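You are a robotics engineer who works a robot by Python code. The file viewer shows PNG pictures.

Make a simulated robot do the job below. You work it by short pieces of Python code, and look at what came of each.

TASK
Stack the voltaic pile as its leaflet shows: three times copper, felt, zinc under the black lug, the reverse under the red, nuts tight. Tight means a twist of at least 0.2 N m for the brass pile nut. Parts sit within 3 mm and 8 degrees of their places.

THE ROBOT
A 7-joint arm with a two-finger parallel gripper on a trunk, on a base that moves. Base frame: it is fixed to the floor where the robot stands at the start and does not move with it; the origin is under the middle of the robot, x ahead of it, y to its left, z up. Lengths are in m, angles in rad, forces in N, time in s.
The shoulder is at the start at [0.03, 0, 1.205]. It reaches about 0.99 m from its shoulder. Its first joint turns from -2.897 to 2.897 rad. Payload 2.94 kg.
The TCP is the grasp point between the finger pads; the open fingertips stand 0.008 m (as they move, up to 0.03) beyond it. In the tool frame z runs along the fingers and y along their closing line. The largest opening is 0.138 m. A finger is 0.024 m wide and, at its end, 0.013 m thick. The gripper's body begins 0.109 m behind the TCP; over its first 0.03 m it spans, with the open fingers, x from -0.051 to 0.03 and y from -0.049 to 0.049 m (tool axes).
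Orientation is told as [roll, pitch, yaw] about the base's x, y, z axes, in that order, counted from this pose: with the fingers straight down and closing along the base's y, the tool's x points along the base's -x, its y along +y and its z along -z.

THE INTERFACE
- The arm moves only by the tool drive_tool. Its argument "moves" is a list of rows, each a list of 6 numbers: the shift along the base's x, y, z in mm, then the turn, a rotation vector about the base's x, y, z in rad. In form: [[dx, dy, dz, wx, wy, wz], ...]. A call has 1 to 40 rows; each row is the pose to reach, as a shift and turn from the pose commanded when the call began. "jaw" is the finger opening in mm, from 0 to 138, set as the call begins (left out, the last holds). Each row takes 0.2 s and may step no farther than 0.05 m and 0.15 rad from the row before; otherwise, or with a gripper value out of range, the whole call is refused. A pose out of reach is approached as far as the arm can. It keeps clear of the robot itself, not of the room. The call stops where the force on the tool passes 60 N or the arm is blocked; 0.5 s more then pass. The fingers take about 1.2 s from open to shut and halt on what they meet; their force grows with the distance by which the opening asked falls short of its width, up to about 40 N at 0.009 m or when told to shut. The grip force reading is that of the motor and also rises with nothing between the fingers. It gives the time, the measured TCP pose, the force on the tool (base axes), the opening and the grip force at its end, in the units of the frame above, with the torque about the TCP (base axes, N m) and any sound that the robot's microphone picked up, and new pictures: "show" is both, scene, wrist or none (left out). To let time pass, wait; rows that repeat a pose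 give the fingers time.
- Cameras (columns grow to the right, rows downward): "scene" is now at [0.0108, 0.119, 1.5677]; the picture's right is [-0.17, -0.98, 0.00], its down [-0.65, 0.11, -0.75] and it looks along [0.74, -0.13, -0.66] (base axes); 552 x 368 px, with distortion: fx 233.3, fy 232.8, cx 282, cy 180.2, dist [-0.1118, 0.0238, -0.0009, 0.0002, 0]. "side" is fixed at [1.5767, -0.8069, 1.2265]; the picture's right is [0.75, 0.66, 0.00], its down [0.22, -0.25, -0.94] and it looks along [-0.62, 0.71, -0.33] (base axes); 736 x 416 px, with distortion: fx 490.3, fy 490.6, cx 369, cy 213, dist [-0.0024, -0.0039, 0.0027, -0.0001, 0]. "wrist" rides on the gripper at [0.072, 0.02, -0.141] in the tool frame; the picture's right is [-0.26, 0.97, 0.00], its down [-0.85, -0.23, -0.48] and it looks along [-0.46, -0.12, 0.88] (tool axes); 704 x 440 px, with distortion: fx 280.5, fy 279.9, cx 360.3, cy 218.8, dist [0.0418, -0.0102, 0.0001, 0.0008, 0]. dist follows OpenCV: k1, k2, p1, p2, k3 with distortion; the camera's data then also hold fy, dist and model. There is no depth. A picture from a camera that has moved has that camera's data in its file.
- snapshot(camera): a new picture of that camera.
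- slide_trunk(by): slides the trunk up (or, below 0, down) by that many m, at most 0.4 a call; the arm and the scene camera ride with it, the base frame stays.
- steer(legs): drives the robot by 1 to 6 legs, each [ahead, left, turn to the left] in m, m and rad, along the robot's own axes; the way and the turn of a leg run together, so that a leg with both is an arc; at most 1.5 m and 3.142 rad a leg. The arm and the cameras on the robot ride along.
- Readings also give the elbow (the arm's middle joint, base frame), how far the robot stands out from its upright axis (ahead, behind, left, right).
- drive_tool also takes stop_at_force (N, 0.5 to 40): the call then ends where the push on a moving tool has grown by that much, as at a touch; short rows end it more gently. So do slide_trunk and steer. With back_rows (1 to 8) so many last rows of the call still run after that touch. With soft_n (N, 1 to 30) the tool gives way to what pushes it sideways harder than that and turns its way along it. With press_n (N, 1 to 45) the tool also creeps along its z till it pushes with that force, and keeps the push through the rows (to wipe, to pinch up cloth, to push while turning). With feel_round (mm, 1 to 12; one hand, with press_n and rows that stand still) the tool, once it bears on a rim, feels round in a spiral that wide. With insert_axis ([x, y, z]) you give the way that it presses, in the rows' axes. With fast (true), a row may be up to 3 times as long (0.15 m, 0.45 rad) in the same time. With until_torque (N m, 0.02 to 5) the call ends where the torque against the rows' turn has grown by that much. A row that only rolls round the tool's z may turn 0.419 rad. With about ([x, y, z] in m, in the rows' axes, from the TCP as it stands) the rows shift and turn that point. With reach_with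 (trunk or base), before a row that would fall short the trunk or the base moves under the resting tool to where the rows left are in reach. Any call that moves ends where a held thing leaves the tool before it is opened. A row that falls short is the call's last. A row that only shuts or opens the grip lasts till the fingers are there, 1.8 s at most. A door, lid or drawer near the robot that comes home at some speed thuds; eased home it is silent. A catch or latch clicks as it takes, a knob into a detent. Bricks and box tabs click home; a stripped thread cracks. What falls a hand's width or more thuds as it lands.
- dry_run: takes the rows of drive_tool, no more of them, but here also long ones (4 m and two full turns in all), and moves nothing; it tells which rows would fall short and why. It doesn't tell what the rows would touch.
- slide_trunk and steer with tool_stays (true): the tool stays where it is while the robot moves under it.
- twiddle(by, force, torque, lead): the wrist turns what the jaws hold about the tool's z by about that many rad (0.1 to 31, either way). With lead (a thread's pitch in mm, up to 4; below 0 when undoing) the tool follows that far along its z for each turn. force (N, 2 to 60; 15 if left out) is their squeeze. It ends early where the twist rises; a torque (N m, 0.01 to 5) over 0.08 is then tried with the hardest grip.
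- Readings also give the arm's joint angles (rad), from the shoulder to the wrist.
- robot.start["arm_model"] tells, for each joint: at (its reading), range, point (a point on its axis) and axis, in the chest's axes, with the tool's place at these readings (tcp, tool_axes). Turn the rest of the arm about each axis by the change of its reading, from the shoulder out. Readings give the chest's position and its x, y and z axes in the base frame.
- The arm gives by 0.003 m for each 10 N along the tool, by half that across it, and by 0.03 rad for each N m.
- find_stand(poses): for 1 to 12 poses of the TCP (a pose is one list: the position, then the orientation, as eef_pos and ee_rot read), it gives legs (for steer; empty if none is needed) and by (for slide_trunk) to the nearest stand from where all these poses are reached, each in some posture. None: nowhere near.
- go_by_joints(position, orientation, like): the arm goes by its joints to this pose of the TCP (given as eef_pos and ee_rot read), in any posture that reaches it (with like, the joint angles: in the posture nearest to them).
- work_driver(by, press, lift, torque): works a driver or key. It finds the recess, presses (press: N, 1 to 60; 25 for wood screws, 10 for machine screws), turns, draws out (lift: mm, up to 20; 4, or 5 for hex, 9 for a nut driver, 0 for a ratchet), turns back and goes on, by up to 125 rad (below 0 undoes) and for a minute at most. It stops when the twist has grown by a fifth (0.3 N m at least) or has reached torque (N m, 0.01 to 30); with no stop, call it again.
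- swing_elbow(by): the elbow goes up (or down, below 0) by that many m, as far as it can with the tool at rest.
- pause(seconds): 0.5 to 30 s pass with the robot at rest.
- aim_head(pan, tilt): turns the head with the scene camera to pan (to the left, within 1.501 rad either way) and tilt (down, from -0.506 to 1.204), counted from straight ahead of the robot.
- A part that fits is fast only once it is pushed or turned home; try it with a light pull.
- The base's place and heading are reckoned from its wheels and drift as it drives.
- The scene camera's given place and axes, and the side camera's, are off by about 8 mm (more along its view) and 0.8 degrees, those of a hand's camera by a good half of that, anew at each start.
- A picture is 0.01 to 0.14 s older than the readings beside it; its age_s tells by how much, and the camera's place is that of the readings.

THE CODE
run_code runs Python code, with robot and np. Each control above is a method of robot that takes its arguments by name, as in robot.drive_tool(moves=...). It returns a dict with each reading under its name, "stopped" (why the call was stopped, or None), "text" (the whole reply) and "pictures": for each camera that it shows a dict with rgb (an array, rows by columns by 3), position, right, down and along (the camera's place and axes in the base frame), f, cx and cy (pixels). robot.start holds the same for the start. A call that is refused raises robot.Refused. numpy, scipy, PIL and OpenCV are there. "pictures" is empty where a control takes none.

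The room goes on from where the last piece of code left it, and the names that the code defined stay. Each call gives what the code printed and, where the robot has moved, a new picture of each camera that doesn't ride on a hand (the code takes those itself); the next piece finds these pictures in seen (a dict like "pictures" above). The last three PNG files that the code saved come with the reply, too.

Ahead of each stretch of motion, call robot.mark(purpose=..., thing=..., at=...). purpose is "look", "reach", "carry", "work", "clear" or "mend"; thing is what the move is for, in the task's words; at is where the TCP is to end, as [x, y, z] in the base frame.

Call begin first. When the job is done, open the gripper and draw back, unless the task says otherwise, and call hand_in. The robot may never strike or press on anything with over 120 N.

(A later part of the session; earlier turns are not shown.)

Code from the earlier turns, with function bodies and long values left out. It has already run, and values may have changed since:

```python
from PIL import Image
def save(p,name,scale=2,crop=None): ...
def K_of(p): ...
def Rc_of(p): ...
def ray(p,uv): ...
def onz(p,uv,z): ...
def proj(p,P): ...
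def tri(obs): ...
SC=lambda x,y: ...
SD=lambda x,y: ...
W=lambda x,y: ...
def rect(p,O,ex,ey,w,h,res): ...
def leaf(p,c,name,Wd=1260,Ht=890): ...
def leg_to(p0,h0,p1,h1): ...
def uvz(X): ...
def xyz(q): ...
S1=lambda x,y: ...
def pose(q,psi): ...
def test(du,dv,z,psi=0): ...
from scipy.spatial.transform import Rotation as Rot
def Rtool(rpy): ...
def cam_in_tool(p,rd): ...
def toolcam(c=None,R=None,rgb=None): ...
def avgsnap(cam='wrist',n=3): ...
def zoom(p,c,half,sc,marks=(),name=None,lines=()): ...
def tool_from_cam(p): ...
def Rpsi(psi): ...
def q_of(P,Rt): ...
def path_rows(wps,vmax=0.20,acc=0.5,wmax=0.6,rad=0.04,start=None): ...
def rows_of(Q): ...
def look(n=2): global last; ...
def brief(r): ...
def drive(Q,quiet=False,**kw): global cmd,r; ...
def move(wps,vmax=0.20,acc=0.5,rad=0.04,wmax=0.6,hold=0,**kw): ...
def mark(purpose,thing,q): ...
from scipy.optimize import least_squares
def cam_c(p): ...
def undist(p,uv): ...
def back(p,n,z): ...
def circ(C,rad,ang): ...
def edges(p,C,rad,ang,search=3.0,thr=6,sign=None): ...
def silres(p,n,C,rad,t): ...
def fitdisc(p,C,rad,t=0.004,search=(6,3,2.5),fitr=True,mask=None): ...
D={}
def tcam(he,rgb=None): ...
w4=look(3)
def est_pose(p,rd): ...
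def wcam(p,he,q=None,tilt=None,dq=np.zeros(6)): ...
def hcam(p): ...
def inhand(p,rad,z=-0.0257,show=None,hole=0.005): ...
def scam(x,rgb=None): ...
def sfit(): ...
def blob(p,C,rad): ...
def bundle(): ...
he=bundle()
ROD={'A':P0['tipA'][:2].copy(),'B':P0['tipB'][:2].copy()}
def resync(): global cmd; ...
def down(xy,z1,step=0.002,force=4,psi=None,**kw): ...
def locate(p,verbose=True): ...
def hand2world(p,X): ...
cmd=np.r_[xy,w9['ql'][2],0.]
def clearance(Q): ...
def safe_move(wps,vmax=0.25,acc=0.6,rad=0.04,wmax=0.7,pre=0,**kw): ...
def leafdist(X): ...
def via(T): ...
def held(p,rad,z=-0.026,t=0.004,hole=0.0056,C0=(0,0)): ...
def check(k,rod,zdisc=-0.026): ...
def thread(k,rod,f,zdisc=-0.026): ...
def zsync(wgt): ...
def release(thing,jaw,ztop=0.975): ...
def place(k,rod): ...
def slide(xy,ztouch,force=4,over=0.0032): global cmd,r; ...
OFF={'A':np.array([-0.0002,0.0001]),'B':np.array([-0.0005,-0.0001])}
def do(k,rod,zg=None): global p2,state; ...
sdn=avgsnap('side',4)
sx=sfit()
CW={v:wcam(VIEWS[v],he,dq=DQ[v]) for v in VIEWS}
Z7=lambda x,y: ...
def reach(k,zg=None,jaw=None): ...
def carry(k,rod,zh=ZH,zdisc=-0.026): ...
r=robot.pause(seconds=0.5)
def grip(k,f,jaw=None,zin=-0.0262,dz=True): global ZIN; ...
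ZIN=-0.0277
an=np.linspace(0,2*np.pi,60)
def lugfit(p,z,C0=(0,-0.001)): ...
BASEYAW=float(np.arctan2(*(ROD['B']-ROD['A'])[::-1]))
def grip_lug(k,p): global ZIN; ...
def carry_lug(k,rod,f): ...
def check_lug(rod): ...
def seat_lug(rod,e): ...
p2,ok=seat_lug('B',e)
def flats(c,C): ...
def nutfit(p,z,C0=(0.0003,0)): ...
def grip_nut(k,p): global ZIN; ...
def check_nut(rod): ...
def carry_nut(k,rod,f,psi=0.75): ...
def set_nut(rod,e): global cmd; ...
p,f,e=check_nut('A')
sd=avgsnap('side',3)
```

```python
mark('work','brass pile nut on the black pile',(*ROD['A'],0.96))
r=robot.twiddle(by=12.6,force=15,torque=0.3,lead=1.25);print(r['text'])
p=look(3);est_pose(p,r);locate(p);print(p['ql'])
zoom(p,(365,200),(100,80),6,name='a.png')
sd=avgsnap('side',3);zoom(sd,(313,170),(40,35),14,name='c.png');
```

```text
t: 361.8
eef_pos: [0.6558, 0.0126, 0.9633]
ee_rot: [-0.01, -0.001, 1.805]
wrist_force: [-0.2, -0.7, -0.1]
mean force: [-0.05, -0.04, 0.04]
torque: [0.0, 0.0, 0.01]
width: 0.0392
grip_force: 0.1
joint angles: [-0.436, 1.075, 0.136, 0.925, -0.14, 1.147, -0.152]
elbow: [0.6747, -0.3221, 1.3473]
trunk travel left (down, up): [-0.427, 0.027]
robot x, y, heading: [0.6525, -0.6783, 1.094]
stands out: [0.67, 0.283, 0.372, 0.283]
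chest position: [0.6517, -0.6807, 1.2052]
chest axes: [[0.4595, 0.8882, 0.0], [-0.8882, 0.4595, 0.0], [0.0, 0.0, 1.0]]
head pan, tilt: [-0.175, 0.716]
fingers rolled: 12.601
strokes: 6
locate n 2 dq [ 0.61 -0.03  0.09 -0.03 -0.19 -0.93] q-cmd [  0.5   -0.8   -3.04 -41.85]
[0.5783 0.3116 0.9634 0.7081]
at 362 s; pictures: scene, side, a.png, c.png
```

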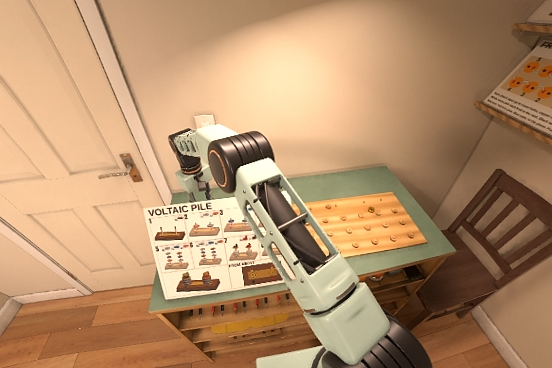

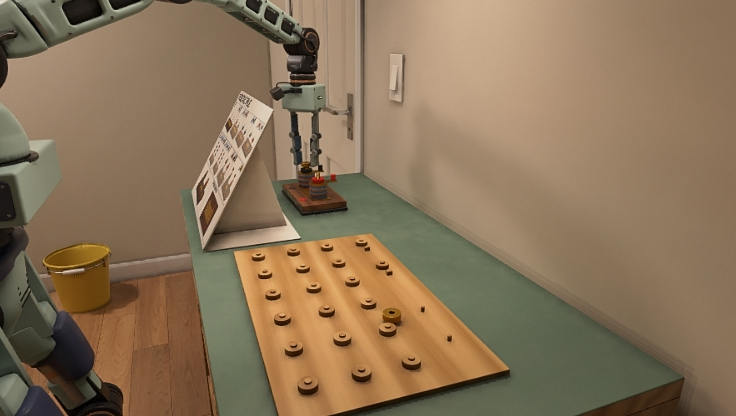

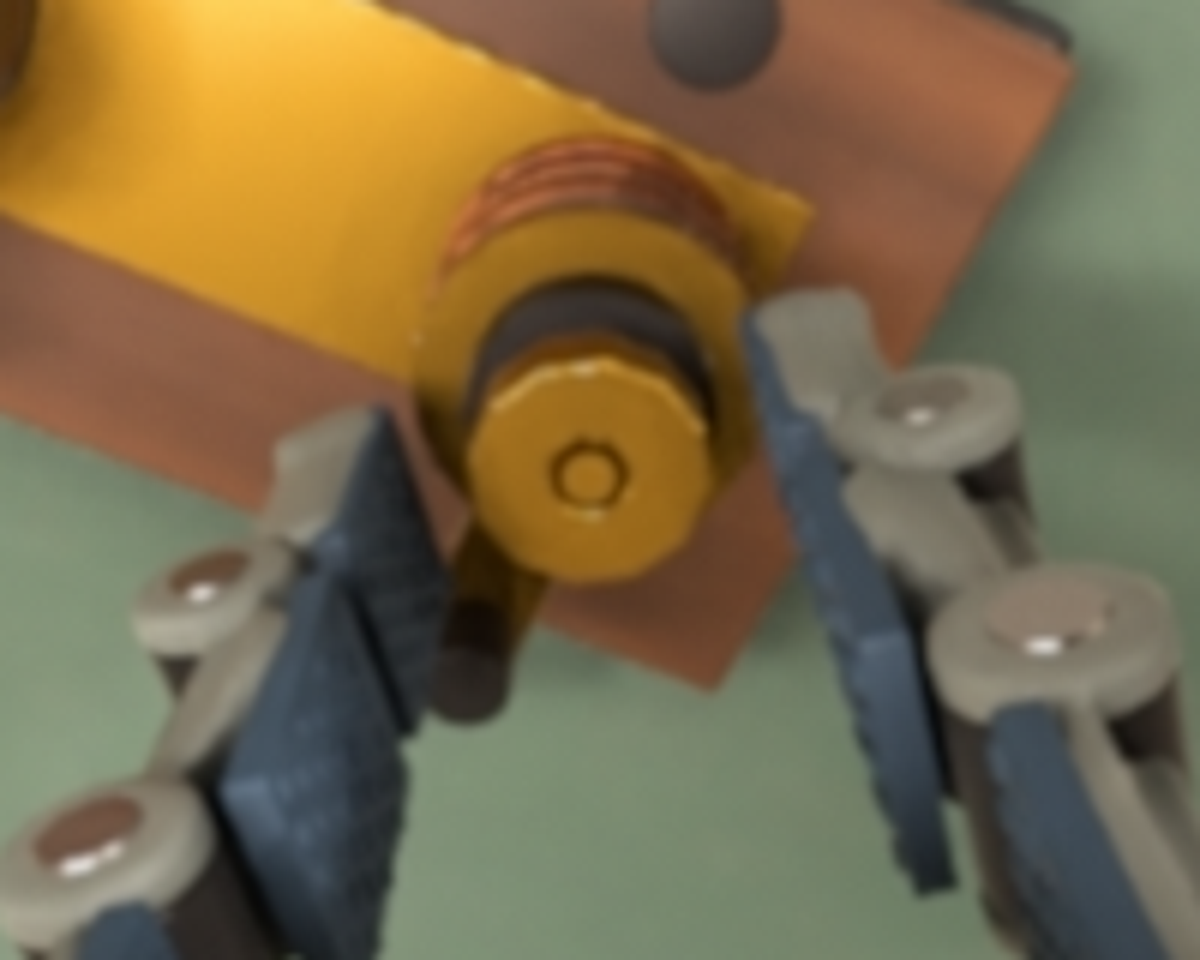

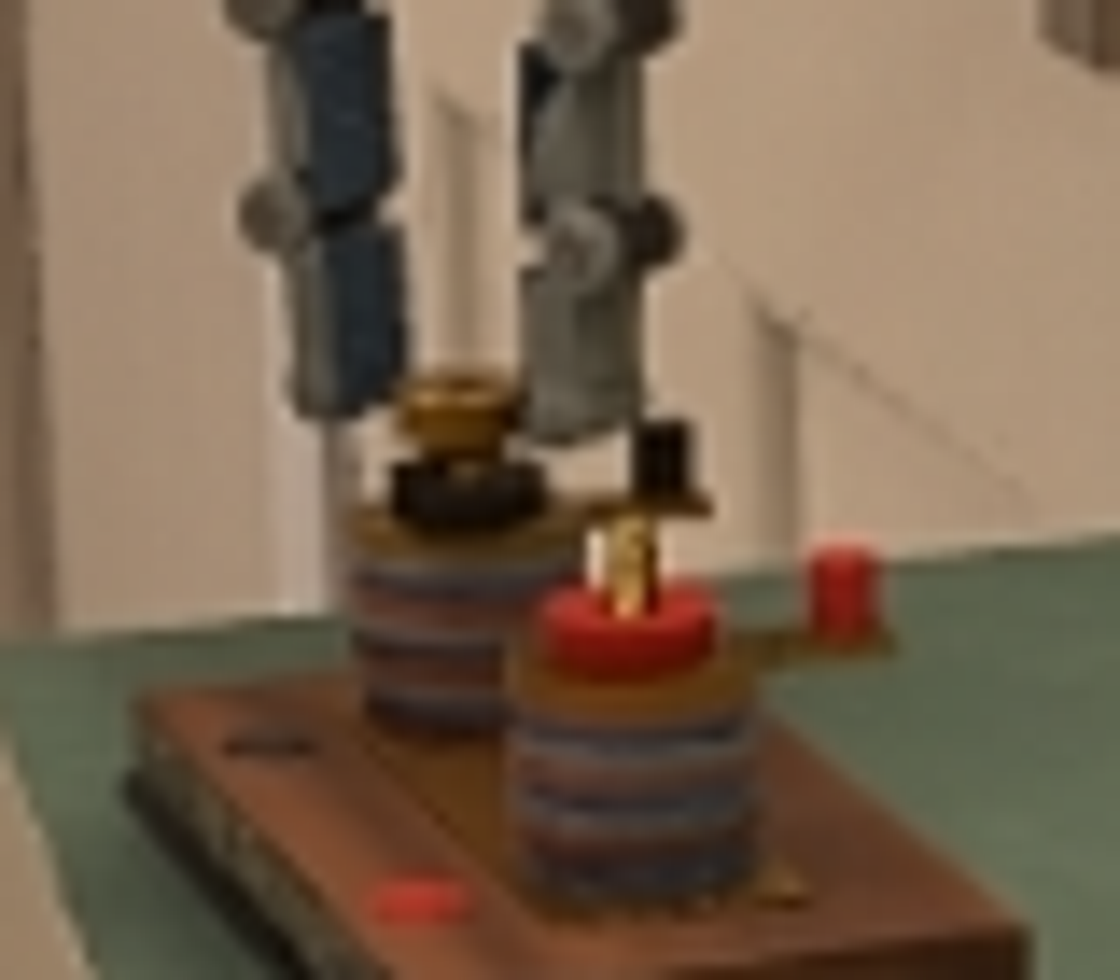

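```python
def nutz(p,rod,z0):
    c=wcam(p,he,dq=p['dq']);ang=np.linspace(0,2*np.pi,90,endpoint=False)
    C=np.r_[ROD[rod],z0];toc=(c['position']-C)[:2];toc/=np.linalg.norm(toc)
    far=ang[np.c_[np.cos(ang),np.sin(ang)]@toc<-0.2]
    for sr in (4,2.5,2):
        e1,_=edges(c,C,0.0133,far,sr,thr=4);n1=undist(c,e1)
        so=least_squares(lambda x:np.r_[silres(c,n1,np.r_[x[:3]],0.0133,0)*1000,(x[:2]-ROD[rod])/0.0001*0.2],C,loss='cauchy',f_scale=0.25,x_scale=0.001);C=so.x
    print('nut top',C,'n',len(e1));return C,e1
def postfit(p,rod):
    c=wcam(p,he,dq=p['dq']);ang=np.linspace(0,2*np.pi,90,endpoint=False)
    a=np.pi/2+BASEYAW;C=np.r_[ROD[rod]+0.038*np.array([np.cos(a),np.sin(a)]),0.9285];toc=(c['position']-C)[:2];toc/=np.linalg.norm(toc)
    far=ang[np.c_[np.cos(ang),np.sin(ang)]@toc<0.2]
    for sr in (6,3,2):
        e,_=edges(c,C,0.005,far,sr,thr=5);n=undist(c,e)
        so=least_squares(lambda x:silres(c,n,np.r_[x,C[2]],0.005,0)*1000,C[:2],loss='cauchy',f_scale=0.2,x_scale=0.001);C[:2]=so.x
    d=C[:2]-ROD[rod];print(rod,'post dist',round(np.linalg.norm(d)*1000,2),'yaw err deg',round(np.degrees(np.arctan2(d[1],d[0])-a),2));return C,e
pa=p
C,e1=nutz(p,'A',0.940)
c=wcam(p,he,dq=p['dq']);c2=wcam(p2,he,dq=p2['dq'])
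S=scam(sx,sd['rgb'])
uvp=(265+468/6-.5,120+685/6-.5)
print('black post',tri([(c,uvp),(c2,(270+1316/5-.5,90+625/5-.5))]))
postfit(p,'A');postfit(p2,'A');postfit(p2,'B')
L=[proj(S,circ((*ROD['A'],z),0.0133,an)) for z in (0.940,0.9285)]+[proj(S,circ((*ROD['A'],0.922),0.015,an))]+[proj(S,circ((0.578,0.3498,0.9285),0.005,an))]
zoom(sd,(311,166),(20,16),28,name='c.png',lines=L);
```

```text
nut top [0.5787 0.3118 0.9394] n 39
black post (array([0.5777, 0.3488, 0.9285]), [0.0, 0.0])
A post dist 37.96 yaw err deg 1.05
A post dist 38.11 yaw err deg 1.44
B post dist 38.38 yaw err deg -0.44
at 362 s; pictures: c.png
```

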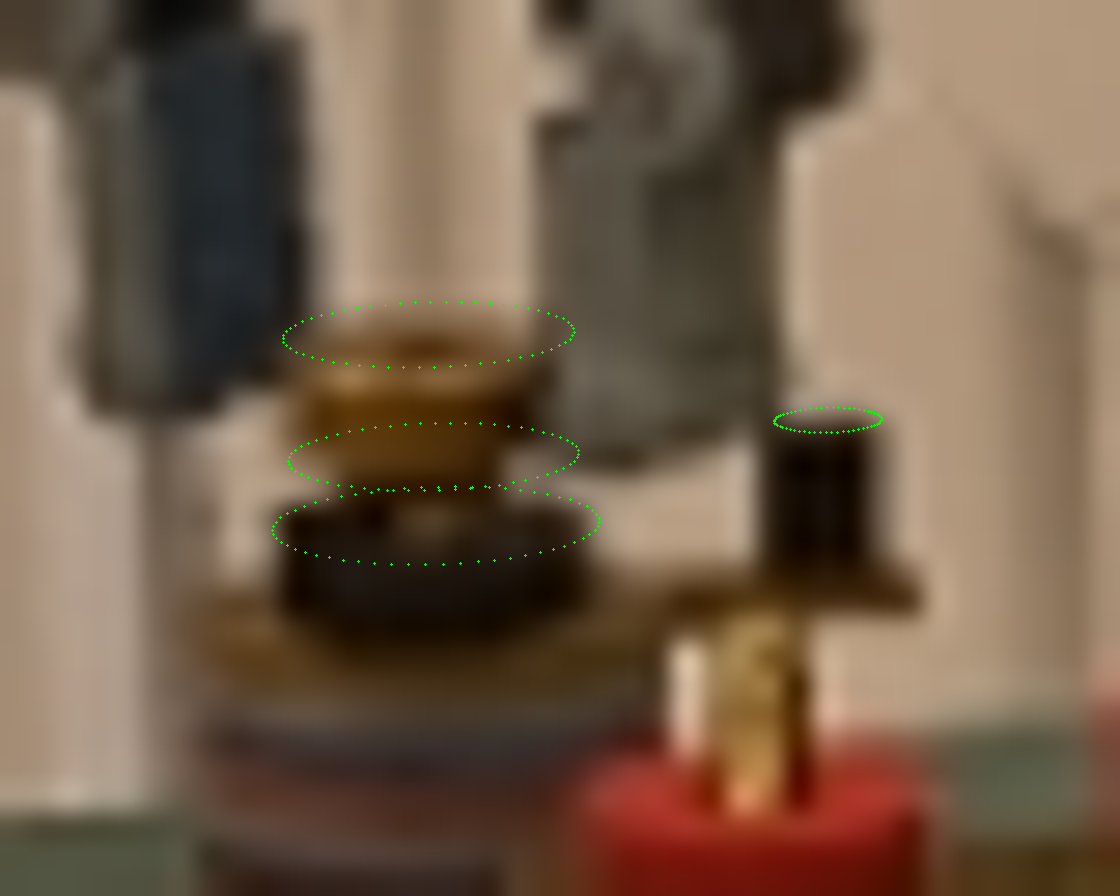

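```python
r=robot.twiddle(by=21.0,force=15,torque=0.3,lead=0.3);print(r['text'])
p=look(3);est_pose(p,r);locate(p);print(p['ql'])
C,e1=nutz(p,'A',0.9355);postfit(p,'A')
zoom(p,(365,200),(100,80),6,name='a.png',lines=[e1])
sd=avgsnap('side',3);zoom(sd,(313,170),(40,35),14,name='c.png');
```

```text
t: 412.7
eef_pos: [0.6562, 0.0129, 0.9599]
ee_rot: [-0.014, -0.001, 1.384]
wrist_force: [-0.2, -0.1, 0.8]
mean force: [0.18, -0.27, 0.03]
torque: [0.01, 0.01, -0.03]
width: 0.0382
grip_force: 0.1
joint angles: [-0.471, 1.08, 0.063, 0.916, -0.077, 1.15, 0.241]
elbow: [0.666, -0.3177, 1.3457]
trunk travel left (down, up): [-0.427, 0.027]
robot x, y, heading: [0.6525, -0.6783, 1.094]
stands out: [0.67, 0.283, 0.372, 0.283]
chest position: [0.6517, -0.6807, 1.2052]
chest axes: [[0.4595, 0.8882, 0.0], [-0.8882, 0.4595, 0.0], [0.0, 0.0, 1.0]]
head pan, tilt: [-0.175, 0.716]
fingers rolled: 12.636
strokes: 7
stopped: the twist at the wrist rose to the torque asked for
locate n 2 dq [ 0.39 -0.14  0.48 -0.16 -0.18 -2.39] q-cmd [   0.5    -0.82   -5.61 -463.24]
[0.5783 0.3116 0.9608 0.2868]
nut top [0.5788 0.3118 0.9369] n 38
A post dist 38.6 yaw err deg -0.23
at 413 s; pictures: scene, side, a.png, c.png
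```

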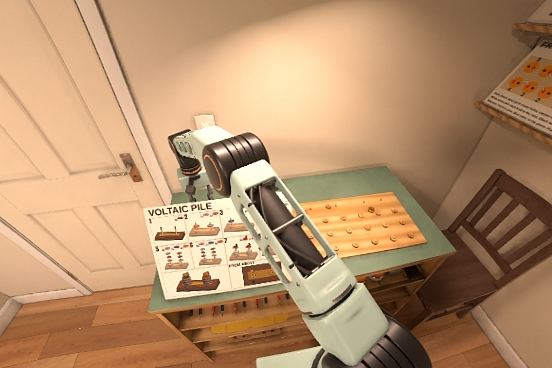

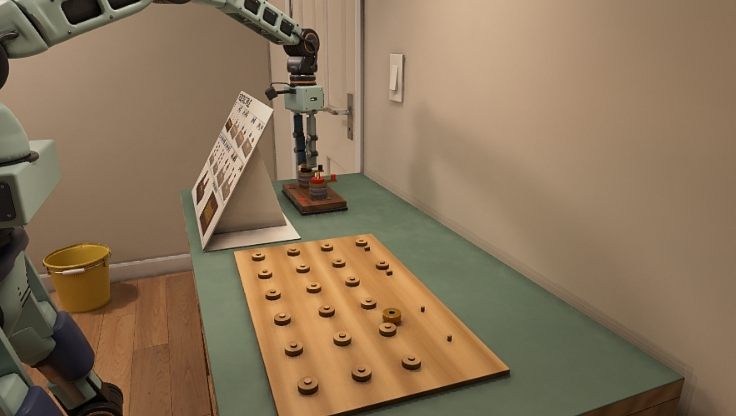

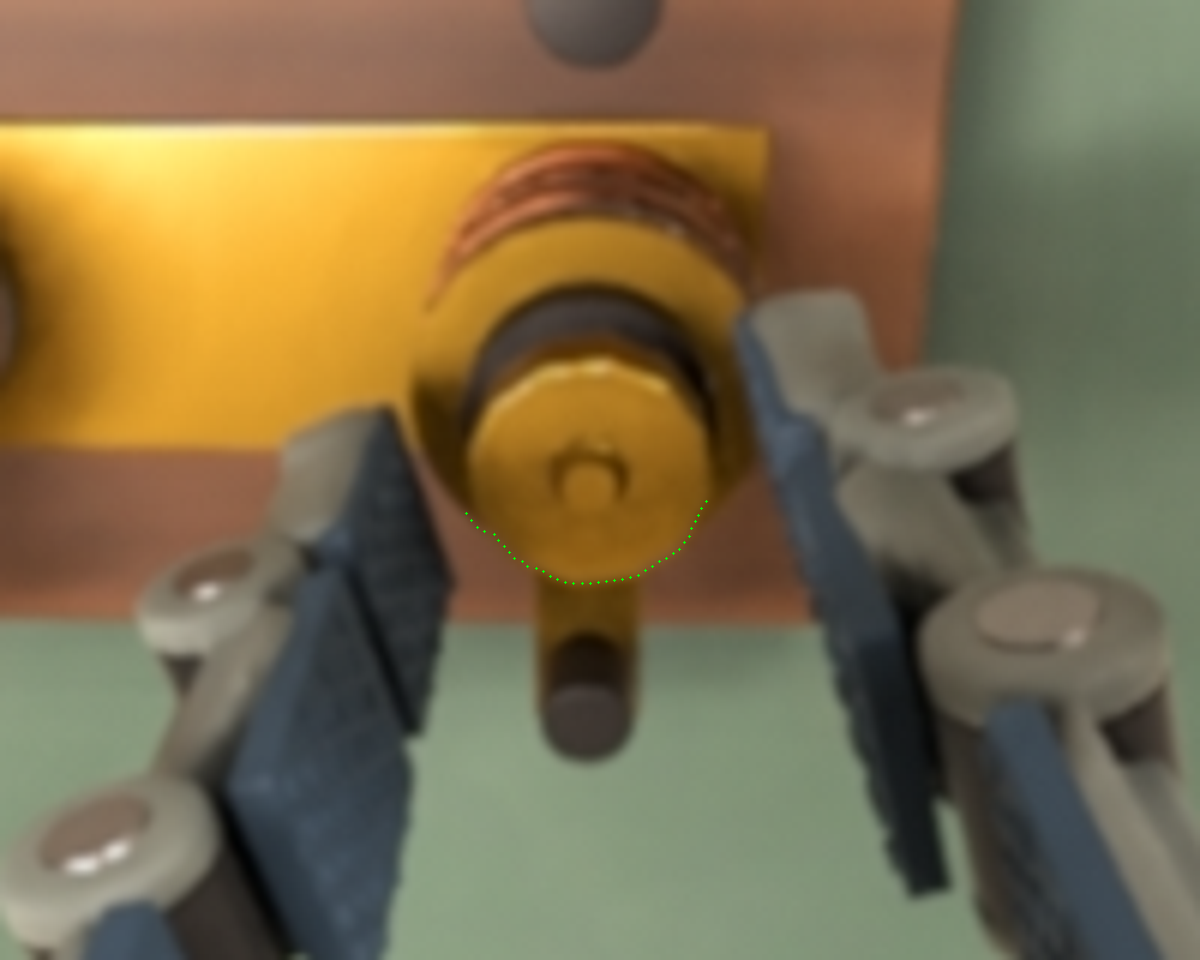

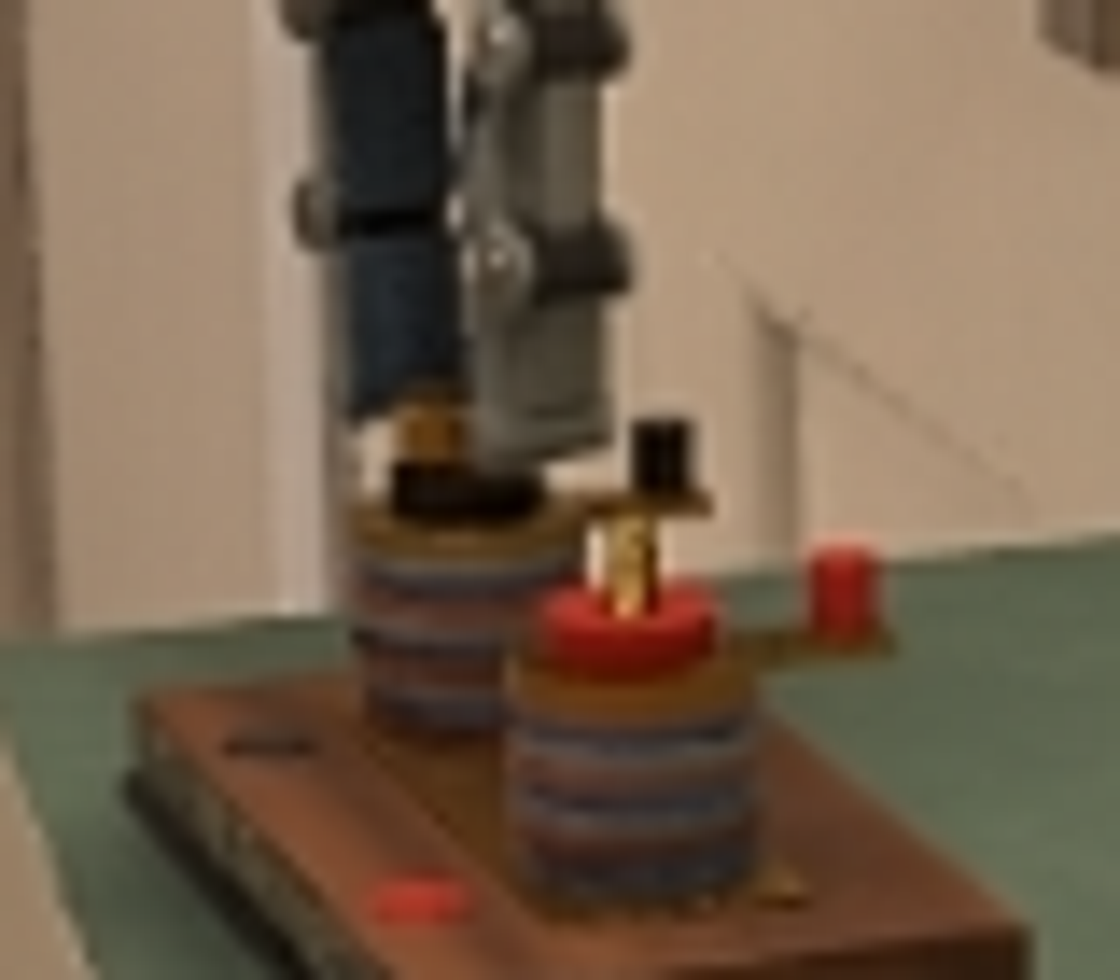

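```python
sd=avgsnap('side',6);S=scam(sx,sd['rgb'])
N2=D['n2'][:2]+np.array([0,-0.0007])
L=[proj(S,circ((*N2,z),rr,an)) for z,rr in ((0.867,0.0133),(0.857,0.0133),(0.854,0.008))]
a,_=zoom(sd,(391,316),(18,16),22,lines=L)
N1=D['n1'][:2]
L=[proj(S,circ((*N1,z),rr,an)) for z,rr in ((0.868,0.0133),(0.858,0.0133),(0.854,0.008))]
b,_=zoom(sdn,(387,283),(18,16),22,lines=L)
Image.fromarray(np.hstack([a,b])).save('a.png')
# collar top height from the view over rod B
c2=wcam(p2,he,dq=p2['dq']);c=wcam(p,he,dq=p['dq'])
o=[]
for cc,pp in ((c2,p2),):
    f=fitdisc(cc,(*ROD['A'],0.922),0.015,t=0,search=(4,2,2));print(f['C'],f['r'],f['frac']);o.append((cc,proj(cc,f['C'])[0]))
oo,dd=ray(*o[0]);t=np.dot(ROD['A']-oo[:2],dd[:2])/np.dot(dd[:2],dd[:2]);print('collar top on axis',oo+t*dd)
L=[proj(CW['w4'],circ((*N2,z),rr,an)) for z,rr in ((0.867,0.0133),(0.857,0.0133),(0.854,0.008))]
zoom(w4,(152,360),(30,24),16,lines=L,name='b.png')
zoom(sd,(309,168),(20,16),24,name='c.png');
```

```text
[0.578  0.3116 0.922 ] 0.014997215374496116 0.8055555555555556
collar top on axis [0.5784 0.3113 0.9227]
at 413 s; pictures: a.png, b.png, c.png
```

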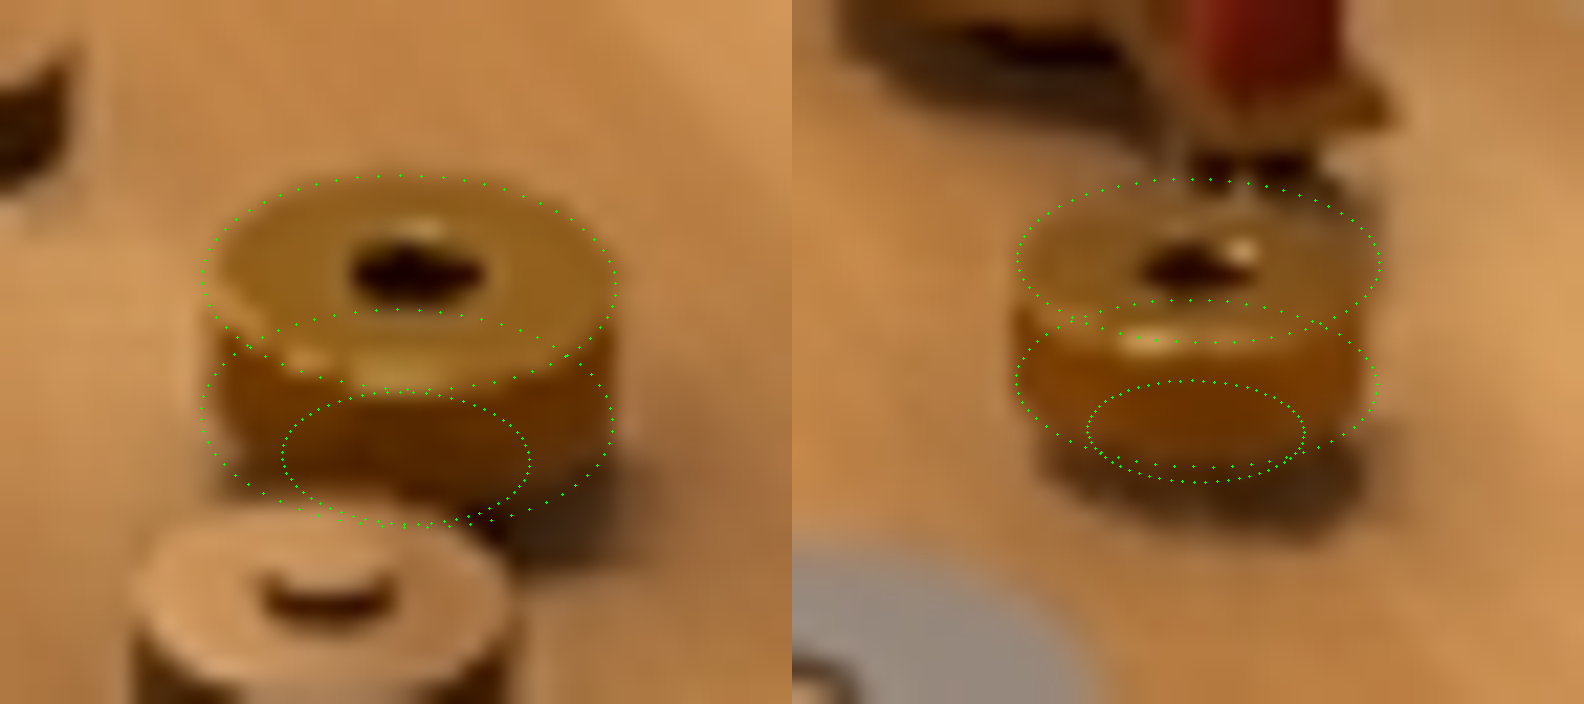

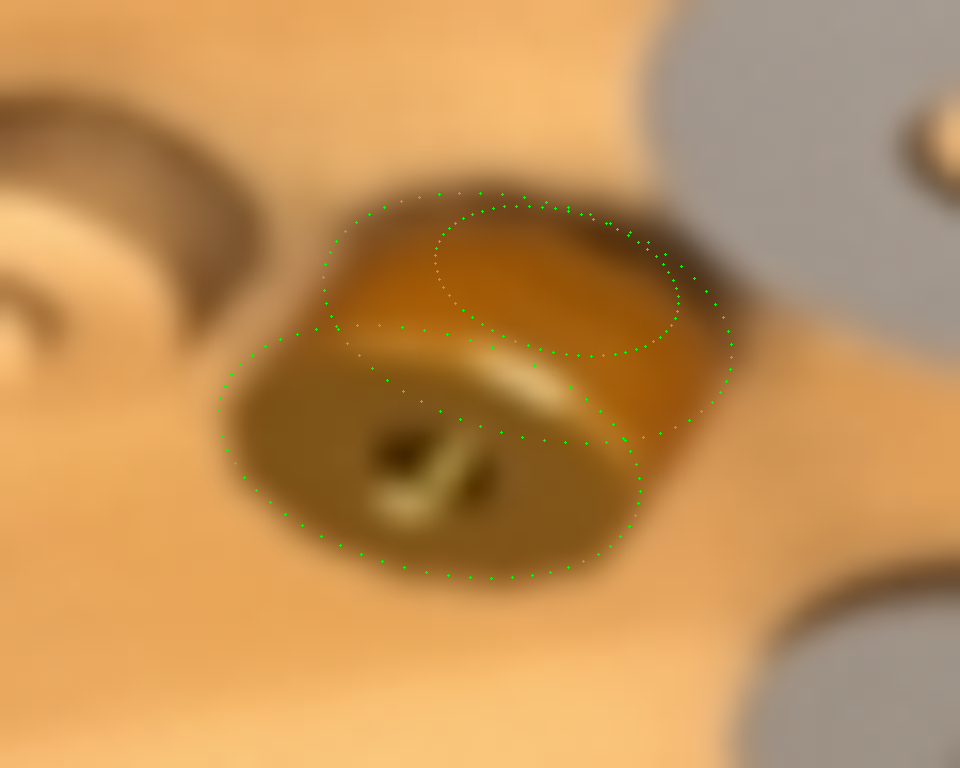

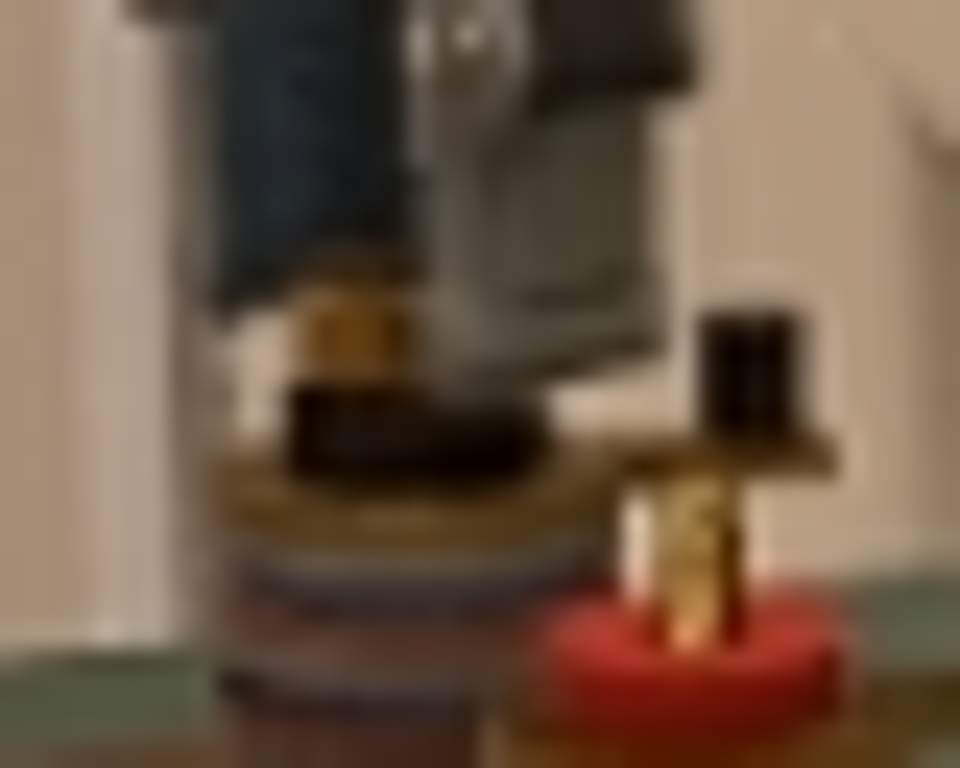

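```python
def rise_upright(p,thing,ztop=0.98):
    global cmd,r
    cmd=p['qe'].copy();tl=p['te']-np.array([-0.0005,0.0])
    mark('clear',thing,(cmd[0],cmd[1],ztop))
    Q=path_rows([(cmd[0],cmd[1],ztop,cmd[3])],vmax=0.2,acc=0.5);rows=rows_of(Q);rv=xyz((-tl[0],-tl[1],0))
    for i,row in enumerate(rows): row[3:6]=[float(x) for x in rv*(i+1)/len(rows)]
    r=robot.drive_tool(moves=rows);assert not r['stopped'];cmd=Q[-1].copy()
    q=zsync(0.8);print('tilt now',q['te'],(q['qe']-cmd).round(4));return q
q=rise_upright(p,'brass pile nut, tight on the black pile')
cmd[[0,1,3]]+=0.5*(q['qe']-cmd)[[0,1,3]]
D['n2']=np.array([1.232,0.2638,0.8675])
p,f=reach('n2',zg=0.8938)
zoom(p,(365,200),(80,60),8,name='a.png',lines=[f['e']]);print(p['te'],p['qe']-cmd)
sd=avgsnap('side',4);zoom(sd,(313,180),(32,28),18,name='c.png');
```

```text
tilt now [-0.0017 -0.0041] [-0.0001 -0.0003  0.0003 -0.0002]
t 417.4 stop None pos [1.2325 0.2631 0.8936] F [0.1 0.  0.3] T [0.01 0.   0.03] w 0.0382 g 0.0 elbow [ 1.096 -0.009  1.34 ] []
n2 off mm [  0.42   1.86 -25.63] r 12.18 0.79 z 0.8931
[-0.0007  0.0015] [-0.0003  0.0005 -0.0007 -0.0021]
at 417 s; pictures: scene, side, a.png, c.png
```

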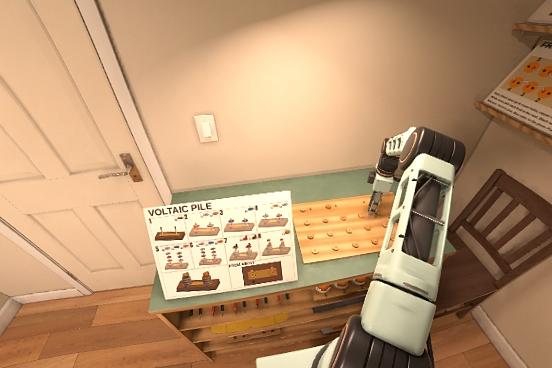

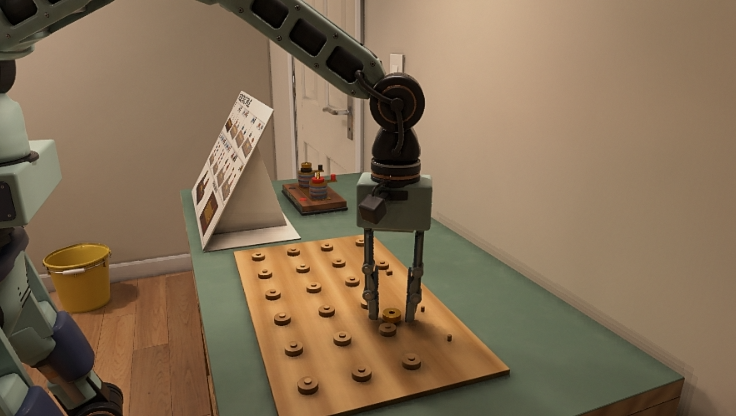

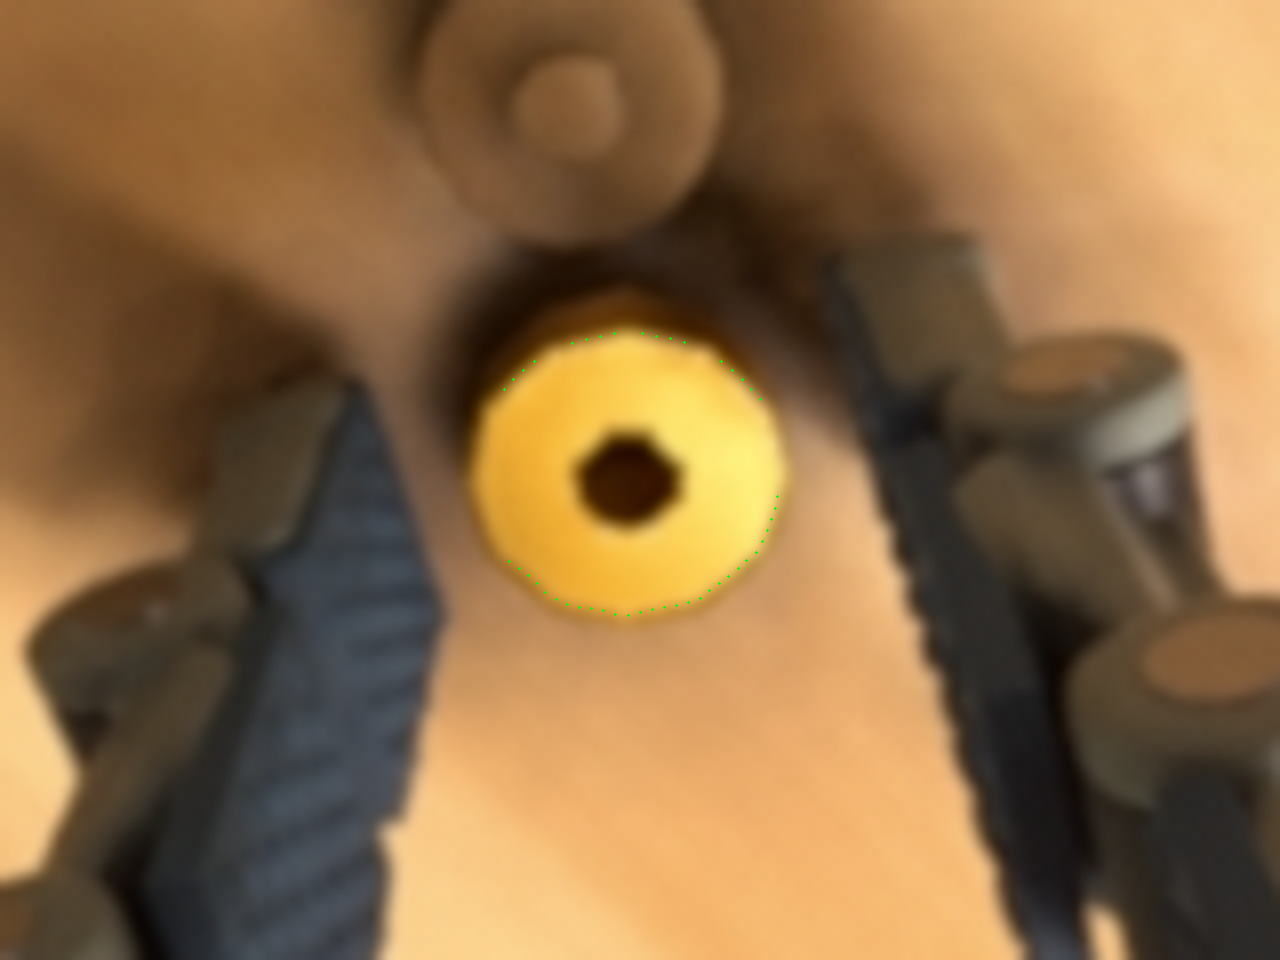

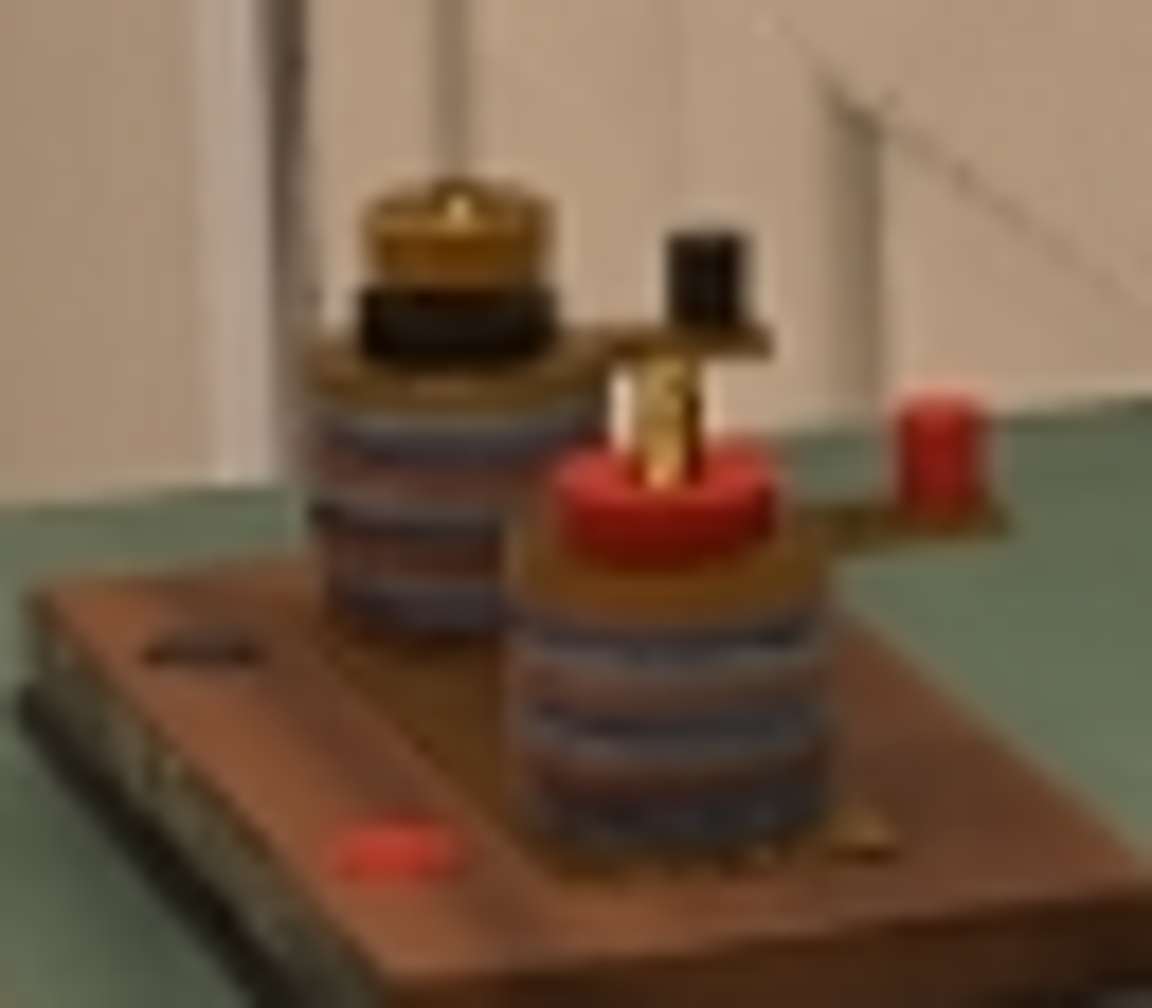

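```python
def grip_nut(k,p):
    global ZIN
    f=nutfit(p,D[k][2]-p['qe'][2],C0=(0.0003,0.0015))
    d=f['C']-np.array([0.0003,0,-0.0263]);assert np.abs(d).max()<0.004
    q=cmd.copy();q[:3]+=Rot.from_euler('z',cmd[3]).apply(d)*np.array([.8,.8,.8])
    drive([q,q,q],jaw=20)
    p=look(2);est_pose(p,r);ZIN=D[k][2]-p['qe'][2]
    assert r['grip_force']>12 and r['width']>0.024
    return p,nutfit(p,ZIN)
def set_nut(rod,e):
    global cmd
    xy=cmd[:2]+0.55*e
    zt=0.9403+0.013-ZIN
    drive([np.r_[xy,z,cmd[3]] for z in (cmd[2]-0.0012,zt+0.0015)],stop_at_force=3,quiet=True)
    assert not r['stopped']
    p,f,e=check_nut(rod);assert np.abs(e).max()<0.002
    cmd[2]+=0.5*(p['ql'][2]-cmd[2])
    xy=cmd[:2]+0.9*e
    drive([np.r_[xy,z,cmd[3]] for z in np.arange(cmd[2]-0.0005,zt-0.0175,-0.0012)],stop_at_force=3,quiet=True)
    if r['stopped']: zsync(1.0)
    return check_nut(rod)
p,f=grip_nut('n2',p)
assert -0.028<ZIN<-0.0245
T=ROD['B']-Rot.from_euler('z',0.75).apply(f['C'])[:2]-OFF['B']
mark('carry','brass pile nut onto the red-dot rod',(*T,0.968))
safe_move([(cmd[0],cmd[1],0.985,cmd[3]),(0.93,0.325,0.995,0.8),(*T,1.002,0.75),(*T,0.985,0.75)],rad=[0.05,0.08,0.015])
assert not r['stopped']
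p,f,e=check_nut('B');assert np.abs(e).max()<0.003
p,f,e=set_nut('B',e)
zoom(p,(365,200),(60,45),8,name='a.png',lines=[f['e']])
sd=avgsnap('side',3);zoom(sd,(313,175),(40,35),14,name='c.png');
```

```text
nut [  0.36   1.35 -25.63] hole r 4.18 frac 0.57
t 418.5 stop None pos [1.2324 0.2647 0.8943] F [0.  0.1 0. ] T [0.02 0.02 0.03] w 0.0262 g 23.2 elbow [ 1.093 -0.007  1.336] ['mean force: [0.4, 0.09, 0.16]']
nut [  0.37   2.19 -27.09] hole r 4.26 frac 0.58
STOPPED t: 420.3
eef_pos: [1.12, -0.2498, 0.988]
ee_rot: [-0.007, 0.004, 2.067]
wrist_force: [-1.1, 1.0, 0.0]
torque: [-0.06, -0.05, 0.01]
width: 0.0194
grip_force: 0.0
joint angles: [0.487, 0.855, 0.208, 1.29, -0.192, 1.011, -1.22]
elbow: [0.9034, -0.4799, 1.4163]
joints allow a turn about the tool's z of: [4.887, -2.094]
trunk travel left (down, up): [-0.427, 0.027]
robot x, y, heading: [0.6526, -0.6784, 1.094]
stands out: [0.653, 0.283, 0.283, 0.287]
chest position: [0.6512, -0.6803, 1.2052]
chest axes: [[0.4596, 0.8882, -0.0002], [-0.8882, 0.4596, -0.0008], [-0.0006, 0.0005, 1.0]]
head pan, tilt: [-0.175, 0.716]
stopped in row 7: the held thing left the tool; the commanded pose is now the measured one
Traceback (most recent call last):
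  File "code64", line 28, in <module>
    assert not r['stopped']
           ^^^^^^^^^^^^^^^^
AssertionError
at 420 s; pictures: scene, side
```

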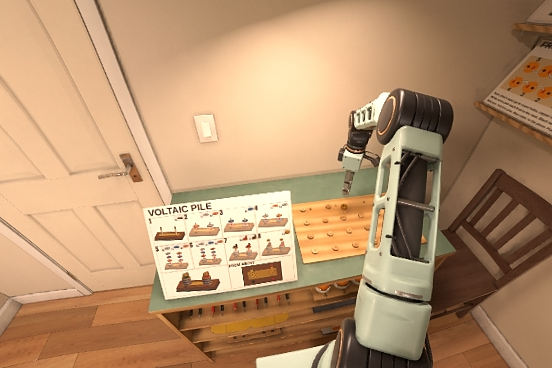

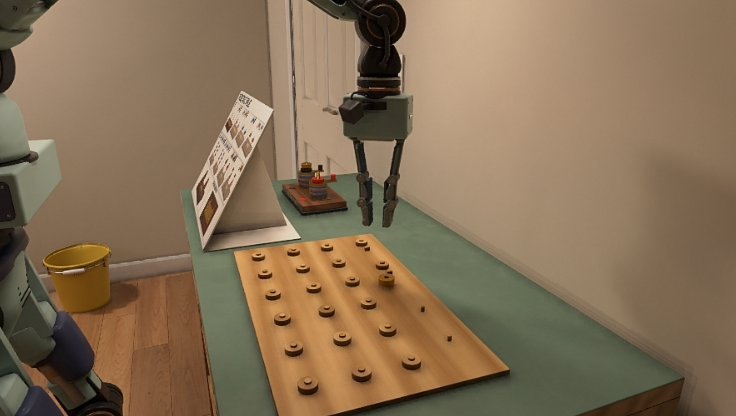

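```python
pg=p
p=look(3);est_pose(p,r);cmd=p['qe'].copy();print(cmd,p['te']);pdrop=p
sd=avgsnap('side',5);S=scam(sx,sd['rgb'])
save(p,'c.png',2)
zoom(sd,(386,279),(22,18),24,name='a.png')
zoom(pg,(365,200),(60,45),9,name='b.png',lines=[f['e']]);
```

```text
[1.1101 0.2907 0.9881 0.9714] [ 0.0026 -0.0074]
at 420 s; pictures: c.png, a.png, b.png
```

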